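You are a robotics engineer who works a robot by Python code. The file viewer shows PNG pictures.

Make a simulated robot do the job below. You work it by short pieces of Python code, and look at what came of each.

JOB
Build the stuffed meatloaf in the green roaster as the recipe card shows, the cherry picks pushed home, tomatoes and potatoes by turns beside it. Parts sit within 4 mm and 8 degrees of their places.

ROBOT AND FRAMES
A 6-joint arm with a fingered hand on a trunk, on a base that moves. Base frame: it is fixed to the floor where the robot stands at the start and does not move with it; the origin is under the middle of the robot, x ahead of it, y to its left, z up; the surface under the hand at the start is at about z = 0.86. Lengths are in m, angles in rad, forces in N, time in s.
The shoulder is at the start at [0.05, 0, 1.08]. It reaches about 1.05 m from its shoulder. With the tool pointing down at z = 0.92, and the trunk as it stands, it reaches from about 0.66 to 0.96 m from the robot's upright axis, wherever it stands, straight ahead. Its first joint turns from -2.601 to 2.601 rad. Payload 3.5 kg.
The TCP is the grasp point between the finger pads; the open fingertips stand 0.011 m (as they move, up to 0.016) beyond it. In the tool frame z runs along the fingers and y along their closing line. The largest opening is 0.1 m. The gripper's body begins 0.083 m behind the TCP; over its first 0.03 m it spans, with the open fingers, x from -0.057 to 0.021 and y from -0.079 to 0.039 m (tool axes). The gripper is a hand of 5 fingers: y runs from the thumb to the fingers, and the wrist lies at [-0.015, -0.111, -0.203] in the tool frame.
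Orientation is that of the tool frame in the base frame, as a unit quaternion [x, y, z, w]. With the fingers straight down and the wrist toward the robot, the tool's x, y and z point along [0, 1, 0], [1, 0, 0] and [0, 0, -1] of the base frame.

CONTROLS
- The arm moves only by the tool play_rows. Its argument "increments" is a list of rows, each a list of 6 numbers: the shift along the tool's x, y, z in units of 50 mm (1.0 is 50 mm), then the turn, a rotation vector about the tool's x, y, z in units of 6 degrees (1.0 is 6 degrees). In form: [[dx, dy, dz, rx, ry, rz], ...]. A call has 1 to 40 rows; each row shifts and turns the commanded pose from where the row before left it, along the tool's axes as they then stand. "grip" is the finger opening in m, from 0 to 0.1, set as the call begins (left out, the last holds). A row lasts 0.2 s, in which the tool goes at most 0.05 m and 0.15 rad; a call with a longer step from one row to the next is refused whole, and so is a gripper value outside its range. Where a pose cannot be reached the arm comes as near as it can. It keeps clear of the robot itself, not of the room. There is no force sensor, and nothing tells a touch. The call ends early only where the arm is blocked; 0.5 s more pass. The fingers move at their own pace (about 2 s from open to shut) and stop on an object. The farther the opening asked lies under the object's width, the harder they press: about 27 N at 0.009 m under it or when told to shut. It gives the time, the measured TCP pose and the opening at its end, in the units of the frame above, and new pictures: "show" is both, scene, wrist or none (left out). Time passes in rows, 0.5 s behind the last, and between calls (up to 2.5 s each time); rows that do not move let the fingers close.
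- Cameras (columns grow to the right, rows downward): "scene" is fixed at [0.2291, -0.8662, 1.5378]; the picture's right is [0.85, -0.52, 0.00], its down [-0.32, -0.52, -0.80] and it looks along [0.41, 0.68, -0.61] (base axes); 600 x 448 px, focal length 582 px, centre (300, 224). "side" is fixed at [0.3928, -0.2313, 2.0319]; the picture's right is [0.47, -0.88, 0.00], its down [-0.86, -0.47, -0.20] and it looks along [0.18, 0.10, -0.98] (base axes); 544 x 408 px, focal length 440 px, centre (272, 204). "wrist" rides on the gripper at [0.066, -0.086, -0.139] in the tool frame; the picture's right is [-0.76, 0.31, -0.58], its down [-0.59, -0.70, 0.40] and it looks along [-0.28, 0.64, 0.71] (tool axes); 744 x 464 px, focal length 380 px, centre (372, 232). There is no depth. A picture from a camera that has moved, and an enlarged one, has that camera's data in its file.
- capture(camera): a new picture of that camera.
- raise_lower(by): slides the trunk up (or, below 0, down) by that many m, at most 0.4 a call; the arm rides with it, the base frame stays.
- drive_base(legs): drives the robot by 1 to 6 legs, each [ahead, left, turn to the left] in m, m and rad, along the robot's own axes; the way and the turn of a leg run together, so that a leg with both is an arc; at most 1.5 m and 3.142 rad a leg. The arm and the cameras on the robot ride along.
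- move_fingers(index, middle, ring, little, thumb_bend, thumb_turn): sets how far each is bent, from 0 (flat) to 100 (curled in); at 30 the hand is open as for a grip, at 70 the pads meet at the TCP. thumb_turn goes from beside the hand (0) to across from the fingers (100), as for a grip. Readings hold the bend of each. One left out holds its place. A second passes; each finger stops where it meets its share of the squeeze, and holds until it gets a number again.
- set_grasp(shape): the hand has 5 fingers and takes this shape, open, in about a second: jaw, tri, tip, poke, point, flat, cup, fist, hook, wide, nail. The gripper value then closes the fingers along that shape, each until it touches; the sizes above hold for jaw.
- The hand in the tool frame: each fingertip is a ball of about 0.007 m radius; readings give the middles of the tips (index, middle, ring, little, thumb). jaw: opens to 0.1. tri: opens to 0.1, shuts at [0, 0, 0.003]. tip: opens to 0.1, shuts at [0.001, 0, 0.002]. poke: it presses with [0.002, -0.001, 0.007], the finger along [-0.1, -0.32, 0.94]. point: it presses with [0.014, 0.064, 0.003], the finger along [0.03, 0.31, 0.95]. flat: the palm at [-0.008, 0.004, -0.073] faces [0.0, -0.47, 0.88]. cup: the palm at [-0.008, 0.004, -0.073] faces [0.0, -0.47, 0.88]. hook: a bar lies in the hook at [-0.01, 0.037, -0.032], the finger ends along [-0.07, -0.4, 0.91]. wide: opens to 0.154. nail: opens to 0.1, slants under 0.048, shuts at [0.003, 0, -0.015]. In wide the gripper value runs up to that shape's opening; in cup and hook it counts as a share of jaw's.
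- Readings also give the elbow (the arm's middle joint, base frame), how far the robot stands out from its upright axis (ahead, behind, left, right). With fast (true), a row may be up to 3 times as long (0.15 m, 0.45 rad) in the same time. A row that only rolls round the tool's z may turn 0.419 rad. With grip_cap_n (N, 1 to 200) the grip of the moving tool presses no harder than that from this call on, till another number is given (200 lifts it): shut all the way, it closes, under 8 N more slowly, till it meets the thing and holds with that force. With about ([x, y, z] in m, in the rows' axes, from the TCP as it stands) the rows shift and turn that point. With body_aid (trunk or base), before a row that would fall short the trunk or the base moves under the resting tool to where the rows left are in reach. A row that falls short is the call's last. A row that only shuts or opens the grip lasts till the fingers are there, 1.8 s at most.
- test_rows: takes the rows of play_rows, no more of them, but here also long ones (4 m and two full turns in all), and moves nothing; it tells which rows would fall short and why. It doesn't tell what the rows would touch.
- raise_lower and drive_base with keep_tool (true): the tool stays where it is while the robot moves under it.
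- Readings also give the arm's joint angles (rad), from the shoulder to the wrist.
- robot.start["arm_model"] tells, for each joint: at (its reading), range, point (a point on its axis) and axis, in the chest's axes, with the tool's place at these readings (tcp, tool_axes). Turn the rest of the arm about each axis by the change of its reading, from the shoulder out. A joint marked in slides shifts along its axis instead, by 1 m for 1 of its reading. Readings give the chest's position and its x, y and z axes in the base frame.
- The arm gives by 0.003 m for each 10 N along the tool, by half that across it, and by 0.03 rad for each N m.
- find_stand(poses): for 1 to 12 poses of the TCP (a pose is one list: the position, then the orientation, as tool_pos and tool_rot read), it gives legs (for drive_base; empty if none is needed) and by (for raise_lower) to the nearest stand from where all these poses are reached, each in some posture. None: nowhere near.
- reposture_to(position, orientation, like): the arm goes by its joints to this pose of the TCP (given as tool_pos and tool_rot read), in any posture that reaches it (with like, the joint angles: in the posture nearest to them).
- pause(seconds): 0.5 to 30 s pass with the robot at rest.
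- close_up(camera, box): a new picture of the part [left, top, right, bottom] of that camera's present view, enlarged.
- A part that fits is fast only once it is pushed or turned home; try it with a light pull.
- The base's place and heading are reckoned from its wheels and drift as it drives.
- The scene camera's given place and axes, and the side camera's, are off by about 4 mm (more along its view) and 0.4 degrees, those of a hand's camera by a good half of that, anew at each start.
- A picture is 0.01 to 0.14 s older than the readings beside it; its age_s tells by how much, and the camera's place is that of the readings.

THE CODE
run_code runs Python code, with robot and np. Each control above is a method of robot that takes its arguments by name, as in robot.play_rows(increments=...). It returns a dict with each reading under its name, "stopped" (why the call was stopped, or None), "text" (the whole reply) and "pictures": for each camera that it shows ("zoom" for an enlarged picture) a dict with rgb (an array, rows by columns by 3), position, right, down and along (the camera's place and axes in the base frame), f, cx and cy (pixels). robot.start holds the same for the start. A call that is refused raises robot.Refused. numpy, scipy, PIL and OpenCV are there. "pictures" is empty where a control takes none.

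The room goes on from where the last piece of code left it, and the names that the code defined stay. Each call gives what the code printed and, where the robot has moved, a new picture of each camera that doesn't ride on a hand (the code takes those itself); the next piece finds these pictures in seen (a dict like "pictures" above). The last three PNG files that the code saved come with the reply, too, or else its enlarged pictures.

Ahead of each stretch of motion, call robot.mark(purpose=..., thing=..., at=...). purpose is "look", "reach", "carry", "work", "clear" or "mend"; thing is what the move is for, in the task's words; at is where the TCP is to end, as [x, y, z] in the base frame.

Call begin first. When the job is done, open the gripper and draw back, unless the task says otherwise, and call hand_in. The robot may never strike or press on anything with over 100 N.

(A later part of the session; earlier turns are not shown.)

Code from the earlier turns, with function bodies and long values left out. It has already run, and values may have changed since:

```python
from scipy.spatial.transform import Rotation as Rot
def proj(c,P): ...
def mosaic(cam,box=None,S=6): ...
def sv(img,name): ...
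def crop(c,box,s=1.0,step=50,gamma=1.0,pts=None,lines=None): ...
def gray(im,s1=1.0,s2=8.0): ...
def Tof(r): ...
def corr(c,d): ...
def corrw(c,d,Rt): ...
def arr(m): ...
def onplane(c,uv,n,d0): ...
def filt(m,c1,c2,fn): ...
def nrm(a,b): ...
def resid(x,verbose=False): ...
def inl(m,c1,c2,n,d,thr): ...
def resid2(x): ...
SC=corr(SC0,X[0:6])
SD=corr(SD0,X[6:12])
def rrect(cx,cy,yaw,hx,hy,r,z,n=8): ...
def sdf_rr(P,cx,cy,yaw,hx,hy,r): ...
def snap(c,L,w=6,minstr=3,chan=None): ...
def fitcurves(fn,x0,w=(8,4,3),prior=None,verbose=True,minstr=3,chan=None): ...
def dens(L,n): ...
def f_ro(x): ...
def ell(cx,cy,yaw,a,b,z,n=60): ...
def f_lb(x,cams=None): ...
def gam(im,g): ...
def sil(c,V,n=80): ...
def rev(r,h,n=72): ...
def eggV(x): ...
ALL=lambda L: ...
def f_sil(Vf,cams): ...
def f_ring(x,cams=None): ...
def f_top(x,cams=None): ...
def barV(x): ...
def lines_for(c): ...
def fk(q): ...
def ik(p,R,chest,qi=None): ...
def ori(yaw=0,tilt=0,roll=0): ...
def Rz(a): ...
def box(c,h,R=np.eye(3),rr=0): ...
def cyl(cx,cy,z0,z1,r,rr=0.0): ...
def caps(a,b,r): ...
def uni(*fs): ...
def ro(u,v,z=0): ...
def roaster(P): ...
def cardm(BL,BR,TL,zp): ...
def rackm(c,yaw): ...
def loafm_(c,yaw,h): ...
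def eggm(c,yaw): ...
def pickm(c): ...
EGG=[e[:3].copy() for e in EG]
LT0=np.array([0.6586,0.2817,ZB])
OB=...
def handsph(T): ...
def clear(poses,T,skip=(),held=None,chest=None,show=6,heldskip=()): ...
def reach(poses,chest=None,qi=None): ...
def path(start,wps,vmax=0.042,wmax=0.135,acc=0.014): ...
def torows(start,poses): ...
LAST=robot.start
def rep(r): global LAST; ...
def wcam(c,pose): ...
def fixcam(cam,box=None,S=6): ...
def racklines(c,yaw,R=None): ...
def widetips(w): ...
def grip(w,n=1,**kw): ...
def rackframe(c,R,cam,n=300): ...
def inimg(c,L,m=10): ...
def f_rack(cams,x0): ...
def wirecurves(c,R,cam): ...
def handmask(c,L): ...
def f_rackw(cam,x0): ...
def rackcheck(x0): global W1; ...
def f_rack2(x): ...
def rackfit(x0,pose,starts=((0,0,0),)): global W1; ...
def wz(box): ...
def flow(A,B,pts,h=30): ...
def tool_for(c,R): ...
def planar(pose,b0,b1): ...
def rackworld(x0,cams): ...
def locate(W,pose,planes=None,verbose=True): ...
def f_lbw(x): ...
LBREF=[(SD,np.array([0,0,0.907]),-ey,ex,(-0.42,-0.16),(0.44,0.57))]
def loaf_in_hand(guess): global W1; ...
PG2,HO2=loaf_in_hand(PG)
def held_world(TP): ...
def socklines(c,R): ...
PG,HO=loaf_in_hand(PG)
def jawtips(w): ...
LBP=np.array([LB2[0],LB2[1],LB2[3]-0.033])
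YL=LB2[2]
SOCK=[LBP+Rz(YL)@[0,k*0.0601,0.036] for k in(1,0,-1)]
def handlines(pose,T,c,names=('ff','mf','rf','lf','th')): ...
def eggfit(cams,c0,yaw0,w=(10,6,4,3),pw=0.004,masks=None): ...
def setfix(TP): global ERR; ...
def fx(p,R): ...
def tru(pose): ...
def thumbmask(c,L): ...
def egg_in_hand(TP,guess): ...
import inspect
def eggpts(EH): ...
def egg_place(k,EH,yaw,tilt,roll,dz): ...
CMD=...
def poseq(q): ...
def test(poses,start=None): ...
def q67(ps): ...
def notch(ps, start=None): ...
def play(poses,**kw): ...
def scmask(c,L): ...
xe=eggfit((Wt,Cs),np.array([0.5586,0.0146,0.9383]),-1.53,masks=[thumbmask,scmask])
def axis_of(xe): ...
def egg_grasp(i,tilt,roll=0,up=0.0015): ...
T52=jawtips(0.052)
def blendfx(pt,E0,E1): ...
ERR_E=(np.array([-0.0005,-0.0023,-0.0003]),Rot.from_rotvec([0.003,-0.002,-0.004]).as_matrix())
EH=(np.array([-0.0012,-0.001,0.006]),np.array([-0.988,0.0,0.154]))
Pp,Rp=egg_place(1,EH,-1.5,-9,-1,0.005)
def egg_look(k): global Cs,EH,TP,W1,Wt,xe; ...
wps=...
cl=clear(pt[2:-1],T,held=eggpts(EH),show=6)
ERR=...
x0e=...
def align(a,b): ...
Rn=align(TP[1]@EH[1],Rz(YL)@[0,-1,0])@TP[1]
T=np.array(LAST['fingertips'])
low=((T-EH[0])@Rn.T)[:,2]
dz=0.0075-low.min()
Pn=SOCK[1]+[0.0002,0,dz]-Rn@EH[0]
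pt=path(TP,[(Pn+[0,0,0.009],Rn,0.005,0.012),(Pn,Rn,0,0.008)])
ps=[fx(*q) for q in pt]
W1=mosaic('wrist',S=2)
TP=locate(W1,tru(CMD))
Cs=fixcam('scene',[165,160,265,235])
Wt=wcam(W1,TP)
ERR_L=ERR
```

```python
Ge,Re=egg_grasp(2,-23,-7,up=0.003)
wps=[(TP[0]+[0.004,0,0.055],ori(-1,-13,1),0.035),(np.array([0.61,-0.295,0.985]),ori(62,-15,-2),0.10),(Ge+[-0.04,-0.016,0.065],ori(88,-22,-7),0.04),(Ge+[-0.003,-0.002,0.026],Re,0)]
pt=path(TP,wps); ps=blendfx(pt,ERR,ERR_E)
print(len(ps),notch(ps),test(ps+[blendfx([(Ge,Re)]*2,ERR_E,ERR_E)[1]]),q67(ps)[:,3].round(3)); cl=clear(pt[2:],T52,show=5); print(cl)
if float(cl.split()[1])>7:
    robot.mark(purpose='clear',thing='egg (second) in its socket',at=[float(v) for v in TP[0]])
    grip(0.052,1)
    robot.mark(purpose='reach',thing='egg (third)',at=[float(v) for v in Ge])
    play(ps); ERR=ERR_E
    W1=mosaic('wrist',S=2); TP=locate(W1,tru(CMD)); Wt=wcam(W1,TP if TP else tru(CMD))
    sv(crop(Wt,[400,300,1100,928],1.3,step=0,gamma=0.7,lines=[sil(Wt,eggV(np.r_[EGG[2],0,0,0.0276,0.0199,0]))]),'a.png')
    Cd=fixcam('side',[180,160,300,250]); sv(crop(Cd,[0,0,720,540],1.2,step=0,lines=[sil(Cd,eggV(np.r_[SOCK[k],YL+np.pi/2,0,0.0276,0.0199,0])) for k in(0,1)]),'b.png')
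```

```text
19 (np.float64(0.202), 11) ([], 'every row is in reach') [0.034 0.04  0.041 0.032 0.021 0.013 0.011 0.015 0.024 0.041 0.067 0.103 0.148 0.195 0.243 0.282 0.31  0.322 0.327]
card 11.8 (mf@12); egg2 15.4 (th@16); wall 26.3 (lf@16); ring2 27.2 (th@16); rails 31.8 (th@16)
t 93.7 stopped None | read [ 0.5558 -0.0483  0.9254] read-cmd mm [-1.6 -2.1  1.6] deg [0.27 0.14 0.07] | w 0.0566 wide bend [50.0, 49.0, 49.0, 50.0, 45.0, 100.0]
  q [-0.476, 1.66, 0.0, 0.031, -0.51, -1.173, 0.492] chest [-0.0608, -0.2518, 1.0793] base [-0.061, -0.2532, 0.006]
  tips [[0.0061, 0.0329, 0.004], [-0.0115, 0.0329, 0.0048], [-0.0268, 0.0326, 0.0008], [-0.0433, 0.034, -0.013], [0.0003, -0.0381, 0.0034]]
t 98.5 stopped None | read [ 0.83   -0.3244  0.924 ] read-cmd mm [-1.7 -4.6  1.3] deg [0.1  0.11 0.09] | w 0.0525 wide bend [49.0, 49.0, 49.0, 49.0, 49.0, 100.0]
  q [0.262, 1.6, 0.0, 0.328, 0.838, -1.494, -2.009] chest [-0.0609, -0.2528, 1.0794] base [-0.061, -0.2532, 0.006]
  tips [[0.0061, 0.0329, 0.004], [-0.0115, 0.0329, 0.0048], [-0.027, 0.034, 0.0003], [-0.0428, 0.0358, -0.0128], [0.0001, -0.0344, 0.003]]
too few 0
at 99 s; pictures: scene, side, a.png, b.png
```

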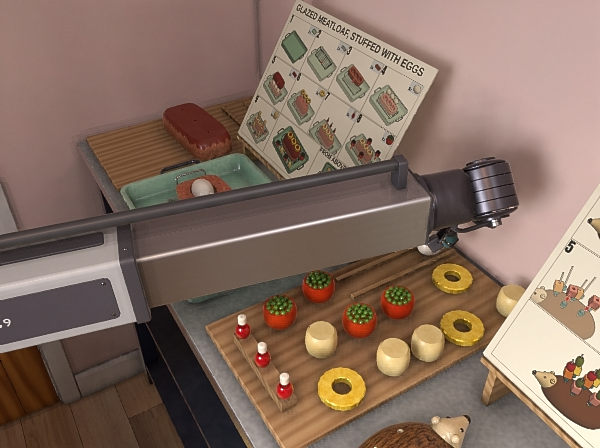

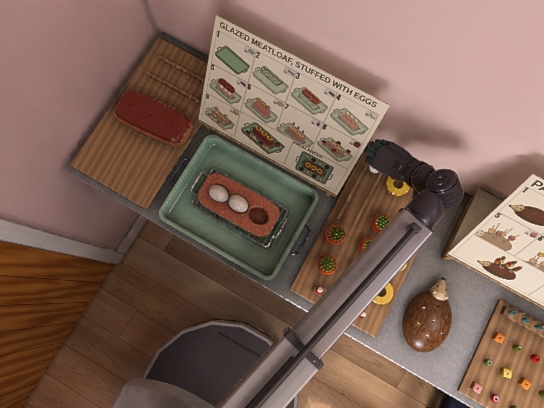

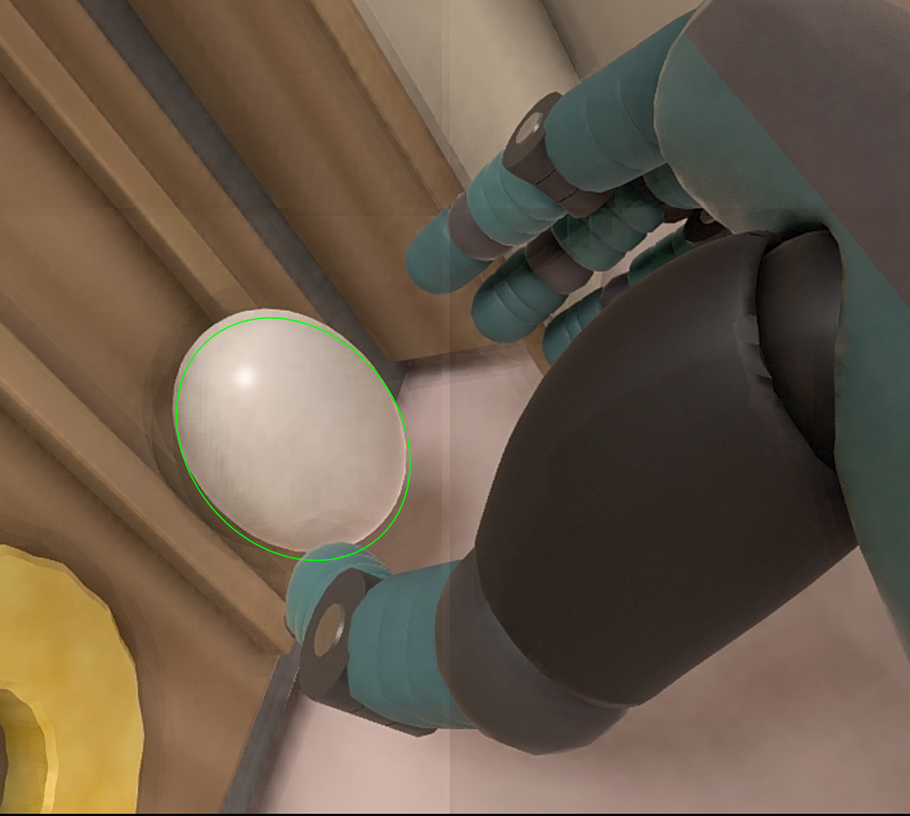

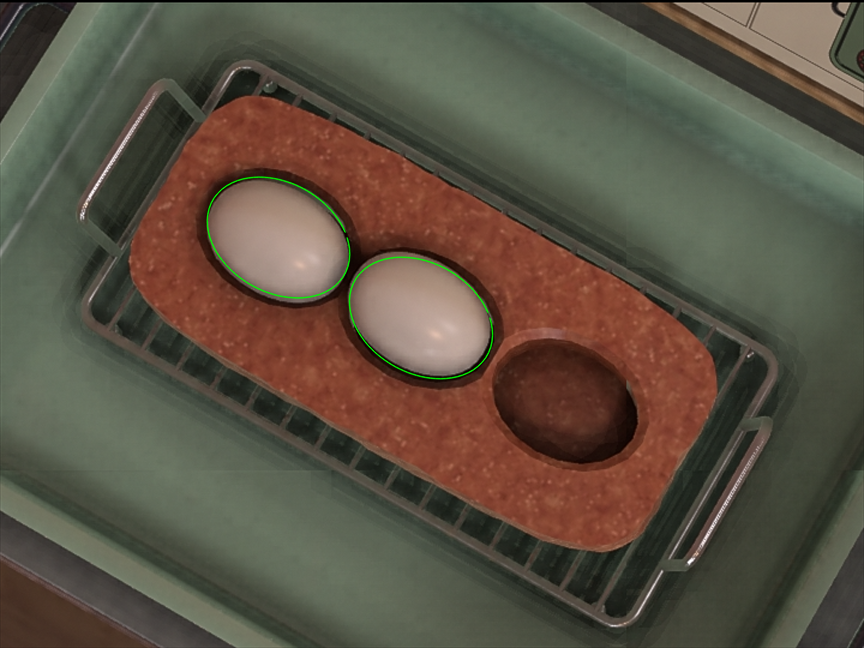

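```python
def egg_xy(Wt,c0):
    L0=sil(Wt,eggV(np.r_[c0,-0.008,0,0.0276,0.0199,0])); m=inimg(Wt,L0)&thumbmask(Wt,L0)
    def f(x): return [(Wt,sil(Wt,eggV(np.r_[x[:3],-0.008,0,0.0276,0.0199,0])),m)]
    return fitcurves(f,np.array(c0),w=(10,6,4,3),prior=lambda x:(x-c0)/np.array([0.004,0.004,0.0005]),minstr=2)
xr=egg_xy(Wt,EGG[2]); d=xr-EGG[2]; print(d)
TP=(tru(CMD)[0]-d,tru(CMD)[1]); setfix(TP)
# the arm ends about 1.5 mm further left when it moves that way (stiction seen at egg 1)
pt=path(TP,[(Ge+[-0.001,-0.001,0.012],Re,0.006,0.014),(Ge+[0,-0.001,0],Re,0,0.009)]); play([fx(*q) for q in pt])
W1=mosaic('wrist',S=2); Wt=wcam(W1,tru(CMD)); xr=egg_xy(Wt,EGG[2]); d=xr-EGG[2]; print(d)
TP=(tru(CMD)[0]-d,tru(CMD)[1]); print('egg in tool',TP[1].T@(EGG[2]-TP[0]))
if np.abs(d).max()<0.003:
    grip(0.031,1,grip_cap_n=8)
    W1=mosaic('wrist',S=2); EHg=(TP[1].T@(EGG[2]-TP[0]),TP[1].T@np.array([1,-0.008,0])); print(EHg)
    EH=egg_in_hand(TP,EHg)
```

```text
fit [ 0.8358 -0.3188  0.89  ] n 66 med 0.26
[-0.00115085  0.00127579 -0.00067305]
t 99.6 stopped None | read [ 0.8318 -0.3197  0.8969] read-cmd mm [-1.7 -2.1  0.9] deg [0.1  0.11 0.09] | w 0.0525 wide bend [49.0, 49.0, 49.0, 49.0, 49.0, 100.0]
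  q [0.257, 1.566, 0.0, 0.328, 0.84, -1.468, -2.032] chest [-0.0609, -0.2528, 1.0794] base [-0.061, -0.2532, 0.006]
  tips [[0.0061, 0.0329, 0.004], [-0.0115, 0.0329, 0.0048], [-0.027, 0.034, 0.0003], [-0.0428, 0.0358, -0.0128], [0.0001, -0.0344, 0.003]]
fit [ 0.8376 -0.3211  0.8909] n 51 med 0.21
[ 0.00070161 -0.00102943  0.00021436]
egg in tool [-0.0010576  -0.00066953  0.00631436]
t 100.9 stopped None | read [ 0.8317 -0.3194  0.8969] read-cmd mm [-1.8 -1.8  0.9] deg [0.1  0.11 0.09] | w 0.0344 wide bend [57.0, 57.0, 62.0, 62.0, 55.0, 100.0]
  q [0.257, 1.566, 0.0, 0.328, 0.84, -1.468, -2.032] chest [-0.0609, -0.2528, 1.0794] base [-0.061, -0.2532, 0.006]
  tips [[0.0056, 0.0231, 0.0041], [-0.0106, 0.0228, 0.0043], [-0.0269, 0.0179, 0.0003], [-0.0429, 0.0202, -0.0107], [0.0004, -0.0268, 0.0021]]
(array([-0.0010576 , -0.00066953,  0.00631436]), array([-0.92053431, -0.0475912 ,  0.38783458]))
fit [ 0.8369 -0.3196  0.8906  0.0293  0.0347] n 48 med 0.24
egg in hand [-0.001  -0.0003  0.0064] [-0.906 -0.014  0.424]
at 101 s; pictures: scene, side, a.png
```

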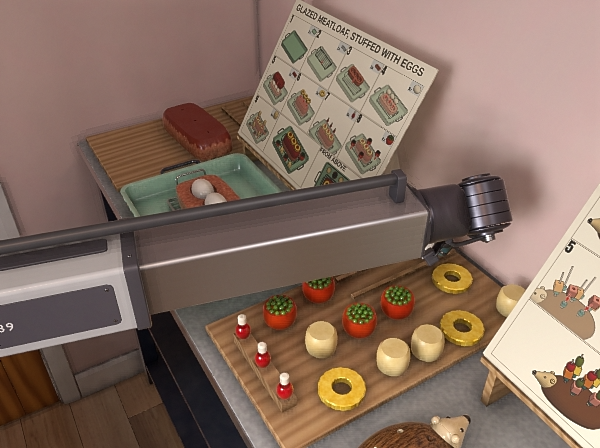

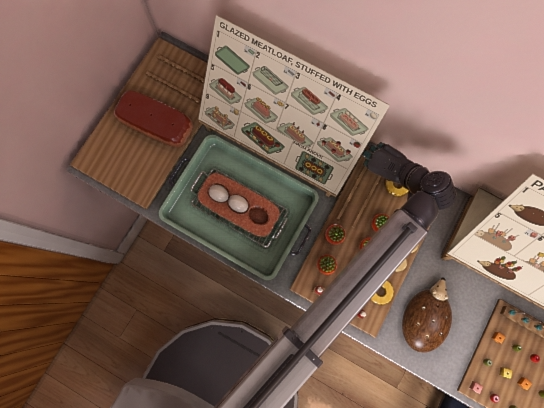

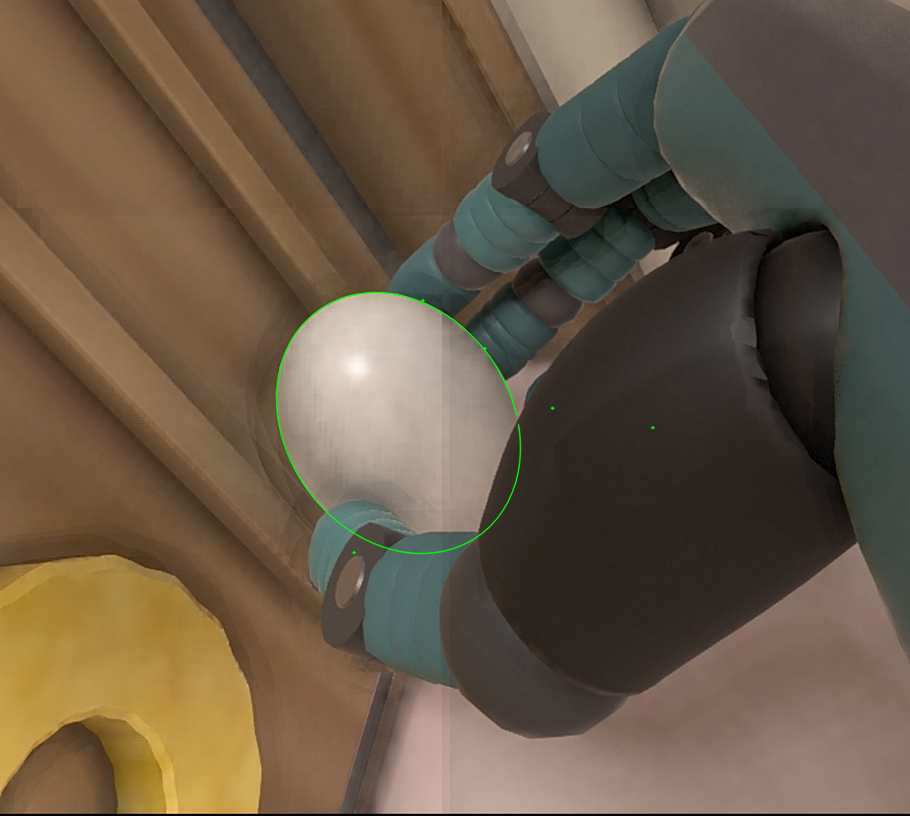

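```python
setfix(TP); OB.pop('egg2',None); T=np.array(LAST['fingertips'])
EH=(np.array([-0.001,-0.001,0.0068]),np.array([-0.906,-0.02,0.424]))
Pp,Rp=egg_place(2,EH,-1.2,-25,-3,0.006)
wps=[(TP[0]+[-0.003,-0.002,0.02],TP[1],0.012,0.016),(TP[0]+[-0.04,-0.018,0.07],ori(88,-23,-7),0.04),(np.array([0.61,-0.295,0.99]),ori(62,-23,-2),0.10),(Pp+[0.008,-0.003,0.06],ori(-1.2,-25,0),0.035),(Pp+[0,0,0.019],Rp,0,0.02)]
pt=path(TP,wps); ps=blendfx(pt,ERR,ERR_L)
print(len(ps),notch(ps),test(ps),q67(ps)[:,3].min()); cl=clear(pt[2:-1],T,held=eggpts(EH),show=6); print(cl); print(clear([(Pp,Rp)],T,show=6))
if float(cl.split()[1])>7:
    robot.mark(purpose='carry',thing='egg (third) to the right socket of the loaf bottom',at=[float(v) for v in Pp])
    play(ps); ERR=ERR_L
    egg_look(2)
```

```text
19 (np.float64(0.333), 8) ([12, 13, 14, 15, 16, 17, 18, 19], 'would fall short: row 12, 13, 14, 15, 16, 17, 18, 19 (row 12: joint 3 at its end (1 is at the shoulder); short by 0.024 m and 0.14 rad; another posture of the arm reaches the last pose; with body_aid the robot looks for a place from which the rows are in reach)') -0.005093138974920986
H:loafB 12.7 (held@15); card 16.0 (mf@2); H:eggP1 16.9 (held@15); loafB 26.2 (ff@15); eggP1 34.4 (ff@15); H:card 38.1 (held@3)
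loafB -0.2 (ff@0); eggP1 22.0 (ff@0); rack 35.6 (ff@0); roaster 48.9 (ff@0); counter 52.6 (ff@0); eggP0 68.0 (ff@0)
Traceback (most recent call last):
  File "code90", line 10, in <module>
    play(ps); ERR=ERR_L
    ~~~~^^^^
  File "code76", line 5, in play
    if bad: raise RuntimeError('not played: '+t)
            ^^^^^^^^^^^^^^^^^^^^^^^^^^^^^^^^^^^^
RuntimeError: not played: would fall short: row 12, 13, 14, 15, 16, 17, 18, 19 (row 12: joint 3 at its end (1 is at the shoulder); short by 0.024 m and 0.14 rad; another posture of the arm reaches the last pose; with body_aid the robot looks for a place from which the rows are in reach)
at 101 s; pictures: scene, side
```

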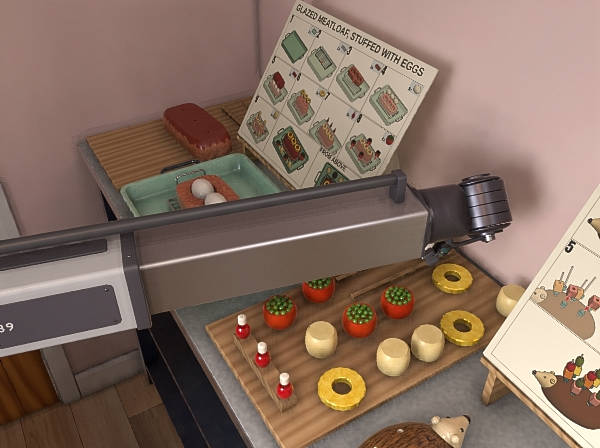

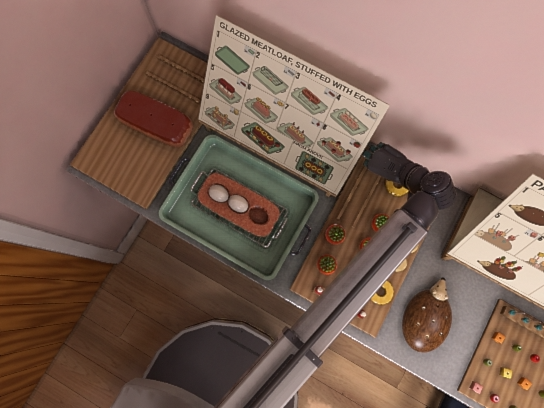

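```python
wps=[(TP[0]+[-0.003,-0.002,0.02],TP[1],0.012,0.016),(TP[0]+[-0.04,-0.018,0.07],ori(88,-23,-7),0.04),(np.array([0.62,-0.30,0.99]),ori(62,-21,2),0.10),(Pp+[0.010,-0.003,0.06],ori(-1.2,-25,2),0.035),(Pp+[0,0,0.019],Rp,0,0.02)]
pt=path(TP,wps); ps=blendfx(pt,ERR,ERR_L)
print(len(ps),notch(ps),test(ps),q67(ps)[:,3].min()); cl=clear(pt[2:-1],T,held=eggpts(EH),show=6); print(cl)
if float(cl.split()[1])>7:
    robot.mark(purpose='carry',thing='egg (third) to the right socket of the loaf bottom',at=[float(v) for v in Pp])
    play(ps); ERR=ERR_L
    egg_look(2)
```

```text
19 (np.float64(0.278), 7) ([], 'every row is in reach') 0.011304070766155054
H:loafB 12.6 (held@15); card 16.5 (mf@2); H:eggP1 16.9 (held@15); loafB 26.0 (ff@15); eggP1 34.5 (ff@15); H:rack 39.1 (held@15)
t 105.7 stopped None | read [ 0.5523 -0.1074  0.9439] read-cmd mm [-2.5 -2.5  1.8] deg [0.11 0.43 0.04] | w 0.033 wide bend [58.0, 58.0, 63.0, 63.0, 55.0, 100.0]
  q [-0.449, 1.672, 0.0, 0.016, -0.668, -1.211, 0.401] chest [-0.0609, -0.2521, 1.0803] base [-0.061, -0.2532, 0.006]
  tips [[0.0056, 0.0231, 0.0041], [-0.011, 0.0222, 0.0043], [-0.0274, 0.0162, 0.0002], [-0.0433, 0.0181, -0.0113], [0.0001, -0.0266, 0.0037]]
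located n 74 med px 0.04 true-pose mm [-0.8 -1.   0.6] deg [-0.12  0.2   0.11]
fit [ 0.5534 -0.1094  0.9381 -1.6179 -0.0069] n 106 med 0.24
EH (array([-0.00108101, -0.00136632,  0.00649177]), array([-0.90791939, -0.04993901,  0.4161592 ])) off [-0.0012 -0.0009  0.0259] yaw err -1.5 tilt -0.4
at 106 s; pictures: scene, side, b.png, a.png
```

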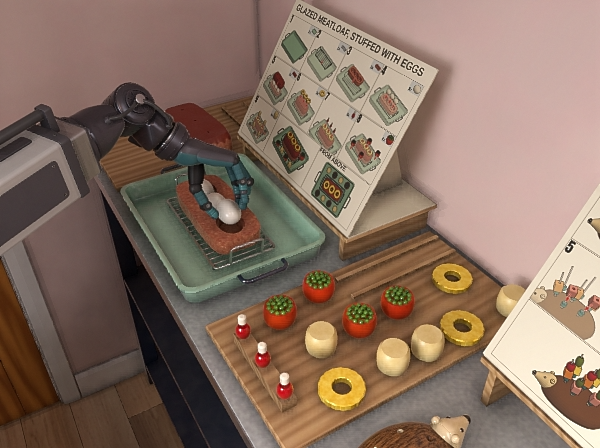

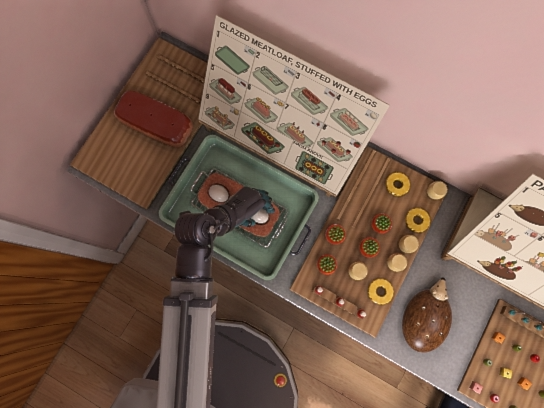

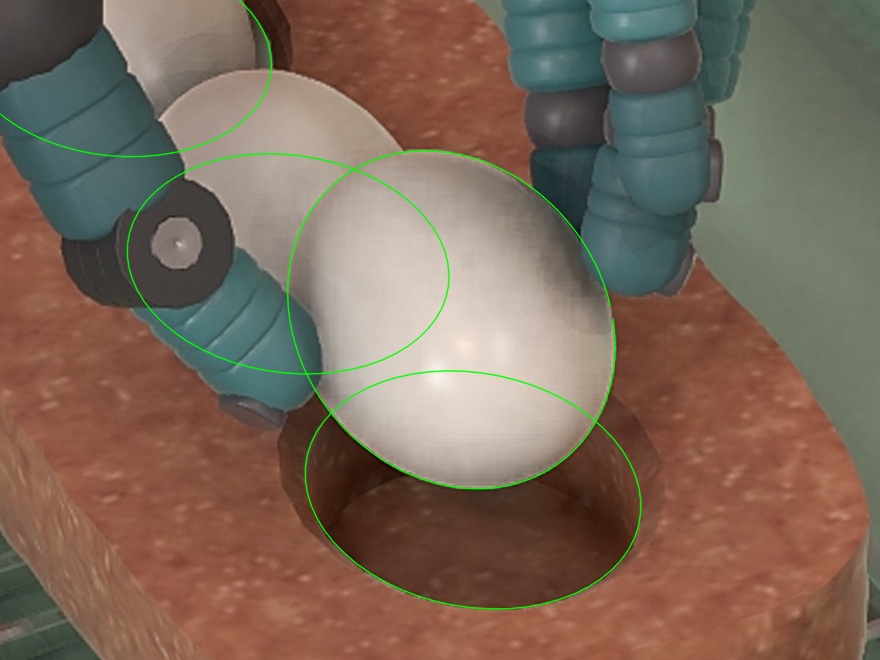

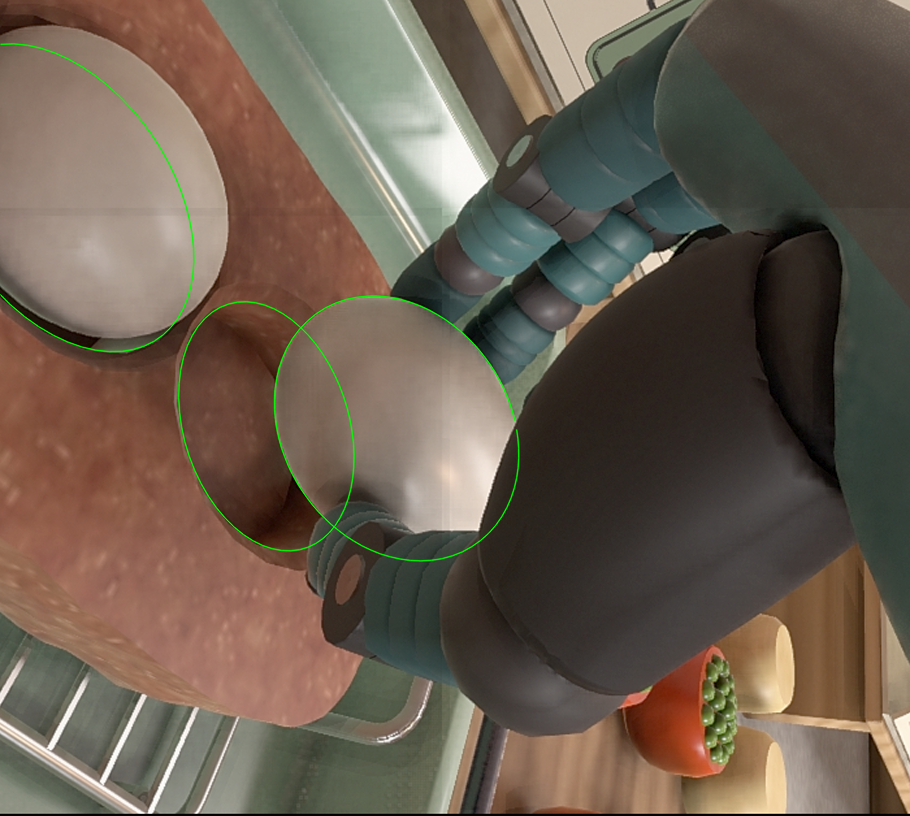

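```python
setfix(TP)
Rn=align(TP[1]@EH[1],Rz(YL)@[0,-1,0])@TP[1]; T=np.array(LAST['fingertips'])
low=((T-EH[0])@Rn.T)[:,2]; dz=0.0073-low.min(); print(low,dz)
Pn=SOCK[2]+[0,0,dz]-Rn@EH[0]
pt=path(TP,[(Pn+[0,0,0.009],Rn,0.005,0.012),(Pn,Rn,0,0.008)]); ps=[fx(*q) for q in pt]; print(len(ps))
play(ps)
W1=mosaic('wrist',S=2); TP=locate(W1,tru(CMD)); Cs=fixcam('scene',[180,178,280,253]); Wt=wcam(W1,TP)
print(TP[0]+TP[1]@EH[0]-SOCK[2])
sv(crop(Cs,[100,50,500,350],2.2,step=0,gamma=0.8,lines=[sil(Cs,eggV(np.r_[SOCK[2],YL+np.pi/2,0,0.0276,0.0199,0]))]),'b.png')
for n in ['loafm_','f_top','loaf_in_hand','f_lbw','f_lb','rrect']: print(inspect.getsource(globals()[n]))
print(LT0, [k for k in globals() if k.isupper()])
```

```text
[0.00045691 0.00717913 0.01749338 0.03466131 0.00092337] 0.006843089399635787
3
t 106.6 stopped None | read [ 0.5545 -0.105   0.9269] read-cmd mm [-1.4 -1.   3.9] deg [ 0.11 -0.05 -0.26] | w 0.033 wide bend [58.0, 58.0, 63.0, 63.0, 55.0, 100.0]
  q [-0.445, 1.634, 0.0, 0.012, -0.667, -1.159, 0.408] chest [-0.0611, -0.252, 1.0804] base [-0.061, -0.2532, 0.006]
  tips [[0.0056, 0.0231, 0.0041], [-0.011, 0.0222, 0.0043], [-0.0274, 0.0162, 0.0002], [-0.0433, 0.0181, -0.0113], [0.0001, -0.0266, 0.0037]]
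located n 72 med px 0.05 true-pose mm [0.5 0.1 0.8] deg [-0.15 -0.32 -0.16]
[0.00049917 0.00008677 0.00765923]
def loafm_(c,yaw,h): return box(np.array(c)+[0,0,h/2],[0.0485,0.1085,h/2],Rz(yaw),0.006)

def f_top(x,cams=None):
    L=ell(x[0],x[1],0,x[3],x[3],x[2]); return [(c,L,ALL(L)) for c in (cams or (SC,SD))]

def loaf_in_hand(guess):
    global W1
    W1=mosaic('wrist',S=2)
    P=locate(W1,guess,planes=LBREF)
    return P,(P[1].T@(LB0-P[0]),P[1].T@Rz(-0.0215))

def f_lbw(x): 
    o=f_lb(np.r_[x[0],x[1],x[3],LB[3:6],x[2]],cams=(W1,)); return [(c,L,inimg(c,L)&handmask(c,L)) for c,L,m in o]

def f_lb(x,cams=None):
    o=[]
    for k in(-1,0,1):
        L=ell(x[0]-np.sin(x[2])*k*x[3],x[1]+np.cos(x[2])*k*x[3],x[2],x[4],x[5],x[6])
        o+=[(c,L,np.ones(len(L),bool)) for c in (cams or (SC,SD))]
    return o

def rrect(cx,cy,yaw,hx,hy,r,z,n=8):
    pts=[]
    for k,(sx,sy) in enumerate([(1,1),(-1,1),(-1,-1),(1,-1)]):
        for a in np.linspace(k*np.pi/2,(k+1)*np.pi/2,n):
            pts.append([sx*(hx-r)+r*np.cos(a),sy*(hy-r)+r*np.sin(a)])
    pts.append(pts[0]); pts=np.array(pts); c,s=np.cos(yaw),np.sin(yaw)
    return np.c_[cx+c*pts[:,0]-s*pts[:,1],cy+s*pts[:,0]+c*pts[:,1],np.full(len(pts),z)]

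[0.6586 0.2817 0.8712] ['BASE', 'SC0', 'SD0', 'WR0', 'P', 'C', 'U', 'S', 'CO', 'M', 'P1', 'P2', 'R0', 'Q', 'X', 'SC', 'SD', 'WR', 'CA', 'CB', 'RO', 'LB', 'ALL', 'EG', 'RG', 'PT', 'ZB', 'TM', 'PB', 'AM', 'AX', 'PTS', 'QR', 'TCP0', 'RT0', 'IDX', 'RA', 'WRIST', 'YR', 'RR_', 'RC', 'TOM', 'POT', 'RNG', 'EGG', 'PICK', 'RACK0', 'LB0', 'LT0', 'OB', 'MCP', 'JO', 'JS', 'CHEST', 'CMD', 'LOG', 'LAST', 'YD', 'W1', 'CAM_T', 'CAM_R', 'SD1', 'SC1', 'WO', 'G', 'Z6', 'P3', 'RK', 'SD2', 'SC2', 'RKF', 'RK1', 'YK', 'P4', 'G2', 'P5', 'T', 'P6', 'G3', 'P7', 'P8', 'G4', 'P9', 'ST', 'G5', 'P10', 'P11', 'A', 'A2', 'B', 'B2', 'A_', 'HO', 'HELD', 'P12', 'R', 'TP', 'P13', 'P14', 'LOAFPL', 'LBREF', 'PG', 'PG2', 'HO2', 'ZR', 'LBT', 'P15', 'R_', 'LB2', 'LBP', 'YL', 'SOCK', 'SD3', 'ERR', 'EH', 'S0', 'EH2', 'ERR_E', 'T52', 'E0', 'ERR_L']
at 107 s; pictures: scene, side, b.png
```

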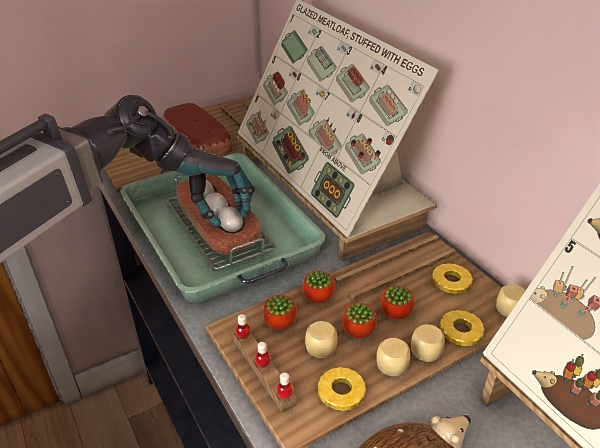

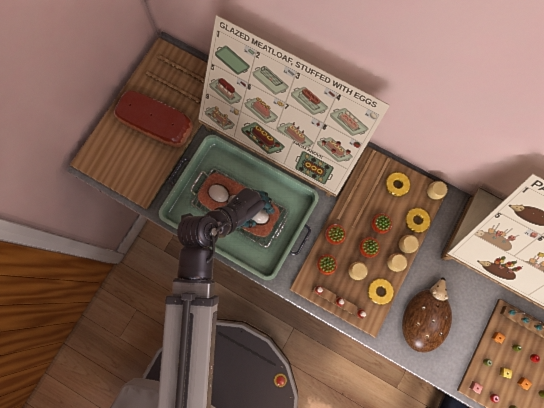

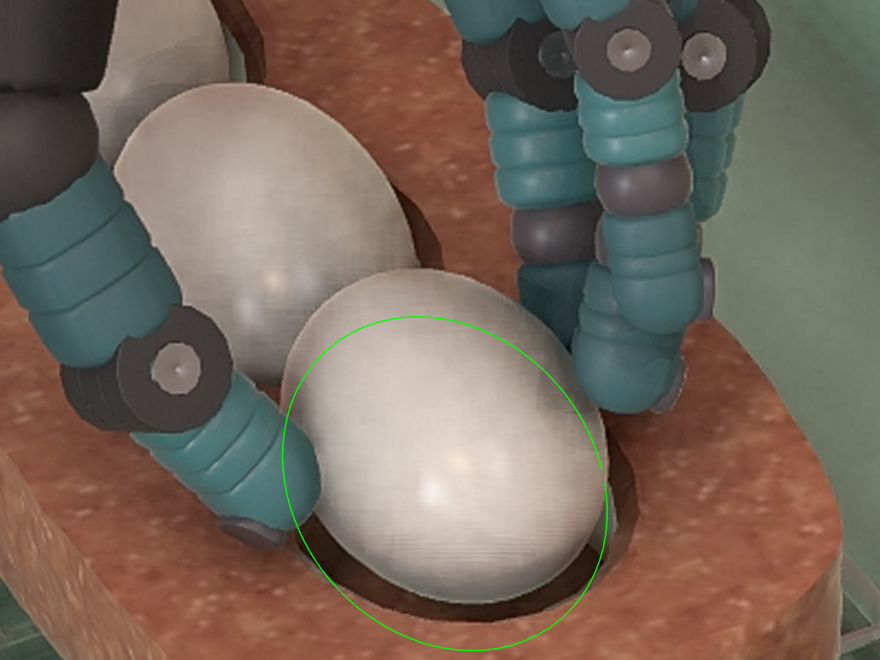

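```python
setfix(TP); ERR_L2=ERR
OB['eggP2']=eggm(SOCK[2],YL+np.pi/2)
u=proj(SC,LT0[None]+[0,0,0.02])[0]; print(u)
LTL=lambda c,yaw:[rrect(c[0],c[1],yaw,0.0485,0.1085,0.028,c[2]+h) for h in(0,)]+[rrect(c[0],c[1],yaw,0.0425,0.1025,0.024,c[2]+0.042)]
sv(crop(SC,[u[0]-280,u[1]-220,u[0]+280,u[1]+220],1.8,step=0,gamma=0.75),'a.png')
sv(crop(SC,[u[0]-280,u[1]-220,u[0]+280,u[1]+220],1.8,step=0,gamma=0.75,lines=LTL(LT0,0.05)),'b.png')
u=proj(SD,LT0[None]+[0,0,0.02])[0]
sv(crop(SD,[u[0]-280,u[1]-220,u[0]+280,u[1]+220],1.8,step=0,gamma=0.75,lines=LTL(LT0,0.05)),'c.png')
print(HO,HO2,LBREF[0][1:])
```

```text
[1177.36298673  773.62536857]
(array([-0.00123912, -0.00440134,  0.0255234 ]), array([[-0.00603558,  0.98889688, -0.14848074],
       [ 0.99997413,  0.00654961,  0.00297323],
       [ 0.00391271, -0.14845896, -0.98891083]])) (array([-0.00062038, -0.00340638,  0.02504782]), array([[-0.00669573,  0.9865955 , -0.16304753],
       [ 0.99996455,  0.0057737 , -0.0061282 ],
       [-0.00510467, -0.16308278, -0.98659918]])) (array([0.   , 0.   , 0.907]), array([-0., -1., -0.]), array([1., 0., 0.]), (-0.42, -0.16), (0.44, 0.57))
at 107 s; pictures: a.png, b.png, c.png
```

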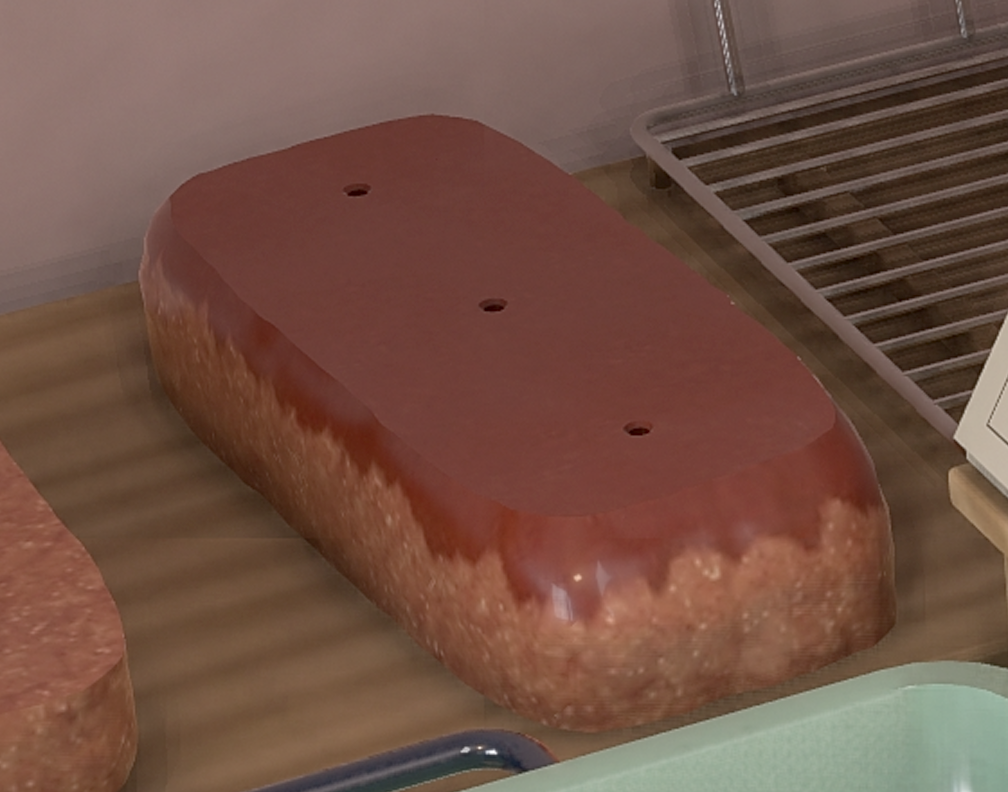

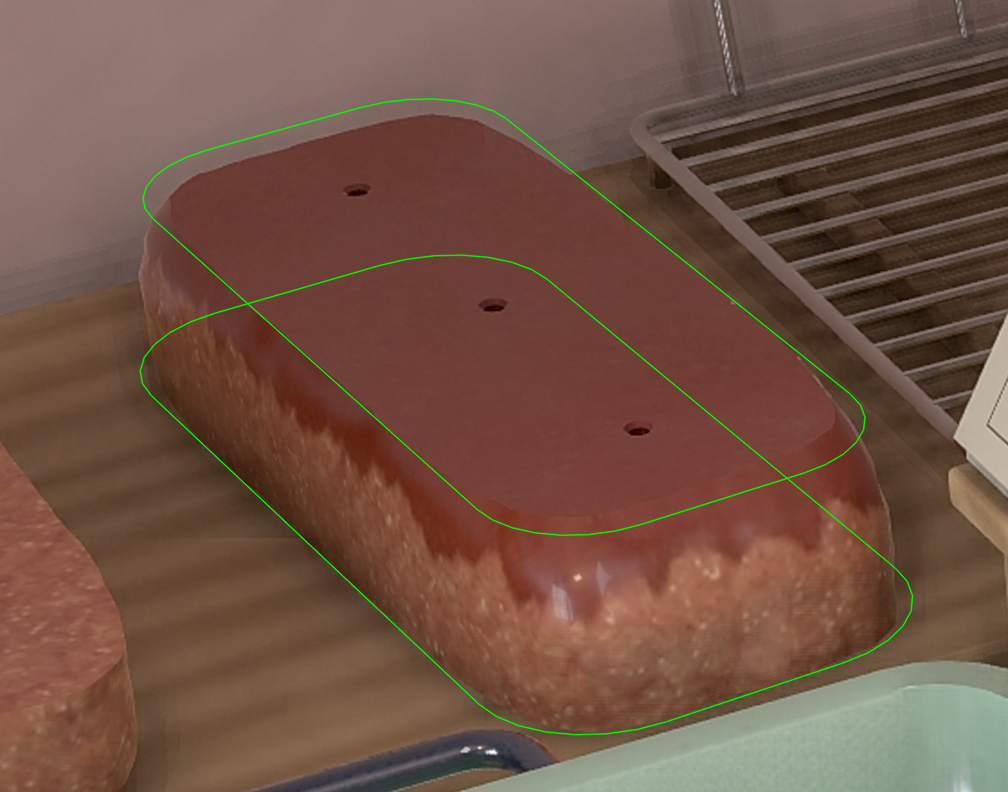

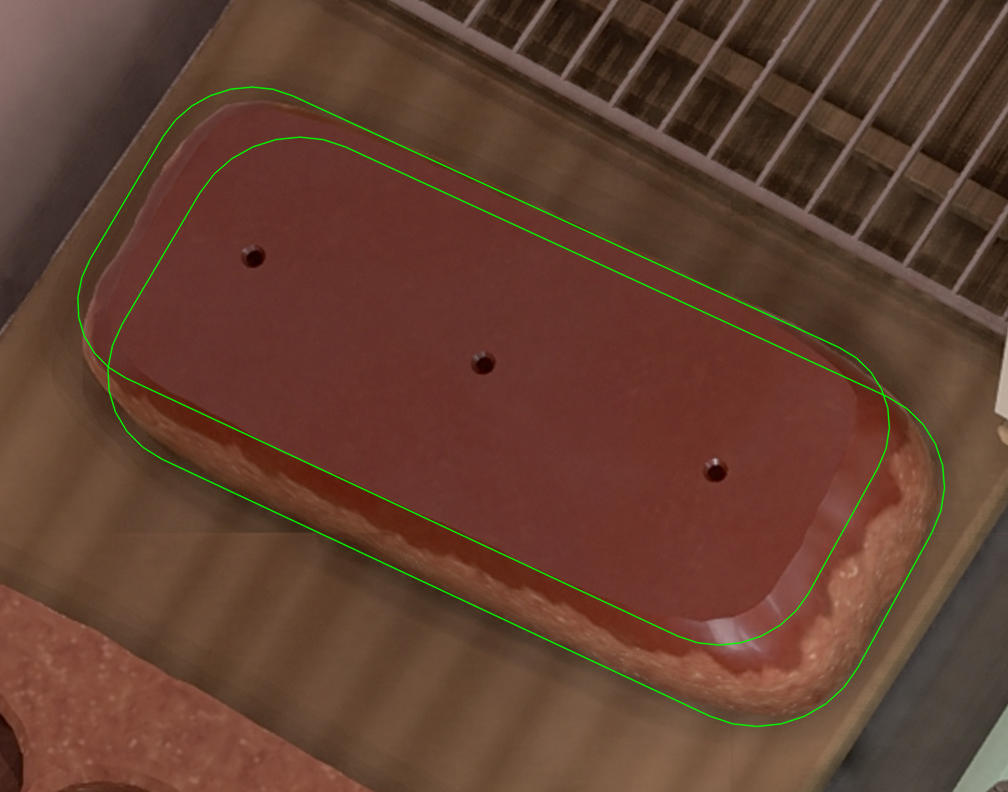

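```python
YT=0.05
def topm(c,yaw):
    Rr=Rz(yaw); c=np.array(c)
    return uni(box(c+[0,0,0.012],[0.0485,0.1075,0.012],Rr,0.002),box(c+[0,0,0.031],[0.0455,0.104,0.011],Rr,0.010))
OB['loafT']=topm(LT0,YT)
Rg=ori(np.degrees(YT),-10,0)
Gt=LT0+[0,0,0.018]-Rg@np.array([-0.005,-0.002,0.002]); print(Gt,Rg.T@(LT0-Gt))
T120=widetips(0.12)
print(clear([(Gt+[0,0,h],Rg) for h in(0,0.01,0.02,0.03,0.04)],T120)); print(clear([(Gt,Rg)],widetips(0.1))); print(reach([(Gt,Rg),(Gt+[0,0,0.06],Rg)]))
wps=[(TP[0]+[0.004,0.004,0.055],ori(0,-23,-1),0.035),(Gt+[-0.025,-0.03,0.10],Rg,0.06),(Gt+[0,0,0.04],Rg,0)]
pt=path(TP,wps); pt=[(TP[0]+[0,0,0.001],TP[1])]+pt; ps=[fx(*q) for q in pt]
print(len(ps),notch(ps),test(ps)); print(clear(pt[3:],T120,show=6)); print(np.array([p for p,R in pt]).round(3))
```

```text
[0.66033404 0.28706471 0.89030137] [-0.00187433 -0.002       0.01972654]
loafT 8.5 (th@0); boardL 12.9 (th@0); counter 24.7 (th@0); wallL 44.5 (cam@0); card 84.9 (lf@0); roaster 122.0 (arm@0)
loafT -0.6 (th@0); boardL 8.6 (th@0); counter 20.4 (th@0); wallL 44.5 (cam@0); card 84.3 (lf@0); roaster 122.0 (arm@0)
qmin [-0.78  1.59  0.3  -0.57 -1.28  0.73] qmax [-0.78  1.66  0.31 -0.56 -1.22  0.77] dq [0.   0.08 0.   0.01 0.06 0.04]
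16 (np.float64(0.667), 10) ([], 'every row is in reach')
loafT 24.3 (th@12); wallL 44.5 (cam@12); card 46.2 (mf@7); boardL 52.9 (th@12); eggP0 55.2 (th@3); loafB 58.8 (th@0)
[[ 0.556 -0.105  0.926]
 [ 0.557 -0.104  0.933]
 [ 0.558 -0.102  0.953]
 [ 0.563 -0.087  0.976]
 [ 0.569 -0.06   0.981]
 [ 0.576 -0.023  0.983]
 [ 0.585  0.017  0.984]
 [ 0.593  0.057  0.985]
 [ 0.602  0.096  0.986]
 [ 0.61   0.136  0.987]
 [ 0.618  0.176  0.988]
 [ 0.627  0.216  0.988]
 [ 0.639  0.252  0.976]
 [ 0.65   0.275  0.954]
 [ 0.658  0.284  0.937]
 [ 0.66   0.287  0.93 ]]
at 107 s; pictures: scene, side
```

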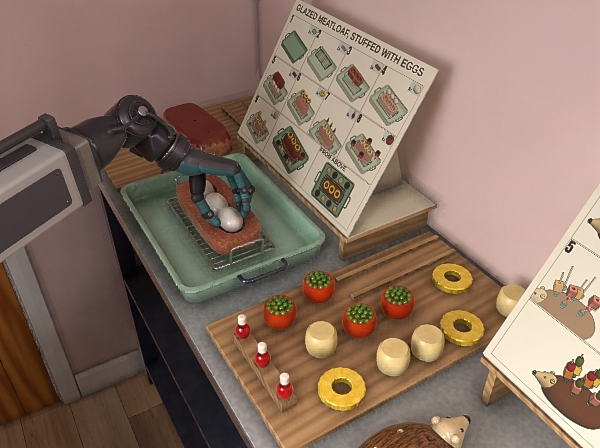

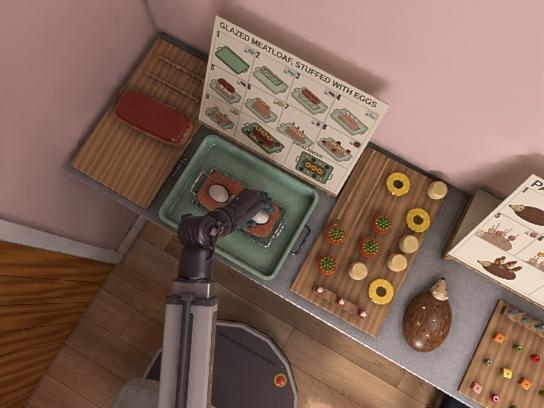

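```python
Gt=LT0+[0,0,0.018]-Rg@np.array([-0.005,-0.003,0.002])
wps=[(TP[0]+[0.004,0.004,0.055],ori(0,-23,-1),0.035),(Gt+[-0.025,-0.03,0.10],Rg,0.06),(Gt+[0,0,0.04],Rg,0)]
pt=path(TP,wps); pt=[(TP[0]+[0,0,0.0004],TP[1]),(TP[0]+[0,0,0.0015],TP[1])]+pt; ps=[fx(*q) for q in pt]
robot.mark(purpose='reach',thing='loaf top (after letting go of the third egg)',at=[float(v) for v in Gt])
play(ps,grip=0.12,grip_cap_n=200)
W1=mosaic('wrist',S=2); TP=locate(W1,tru(CMD)); 
Wt=wcam(W1,TP if TP else tru(CMD))
HOLES0=np.array([LT0+Rz(YT)@[0,k*0.066,0.042] for k in(1,0,-1)])
sv(crop(Wt,[0,0,1488,928],0.75,step=0,gamma=0.7,pts=HOLES0,lines=LTL(LT0,YT)),'a.png')
Cs=fixcam('scene',[150,150,290,270]); sv(crop(Cs,[0,0,840,720],1.1,step=0,gamma=0.85,lines=[sil(Cs,eggV(np.r_[SOCK[k],YL+np.pi/2,0,0.0276,0.0199,0])) for k in(0,1,2)]),'b.png')
```

```text
t 112.5 stopped None | read [0.6602 0.2855 0.9313] read-cmd mm [-0.9 -2.2  3.3] deg [-0.07  0.1  -0.18] | w 0.1188 wide bend [24.0, 24.0, 23.0, 17.0, 0.0, 100.0]
  q [-0.773, 1.641, 0.0, 0.307, -0.557, -1.265, 0.737] chest [-0.0608, -0.2517, 1.0794] base [-0.061, -0.2532, 0.006]
  tips [[0.0059, 0.0664, -0.0062], [-0.0102, 0.067, -0.0026], [-0.027, 0.0678, -0.0062], [-0.0438, 0.0629, -0.0281], [0.0002, -0.0682, -0.0019]]
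too few 0
at 113 s; pictures: scene, side, a.png, b.png
```

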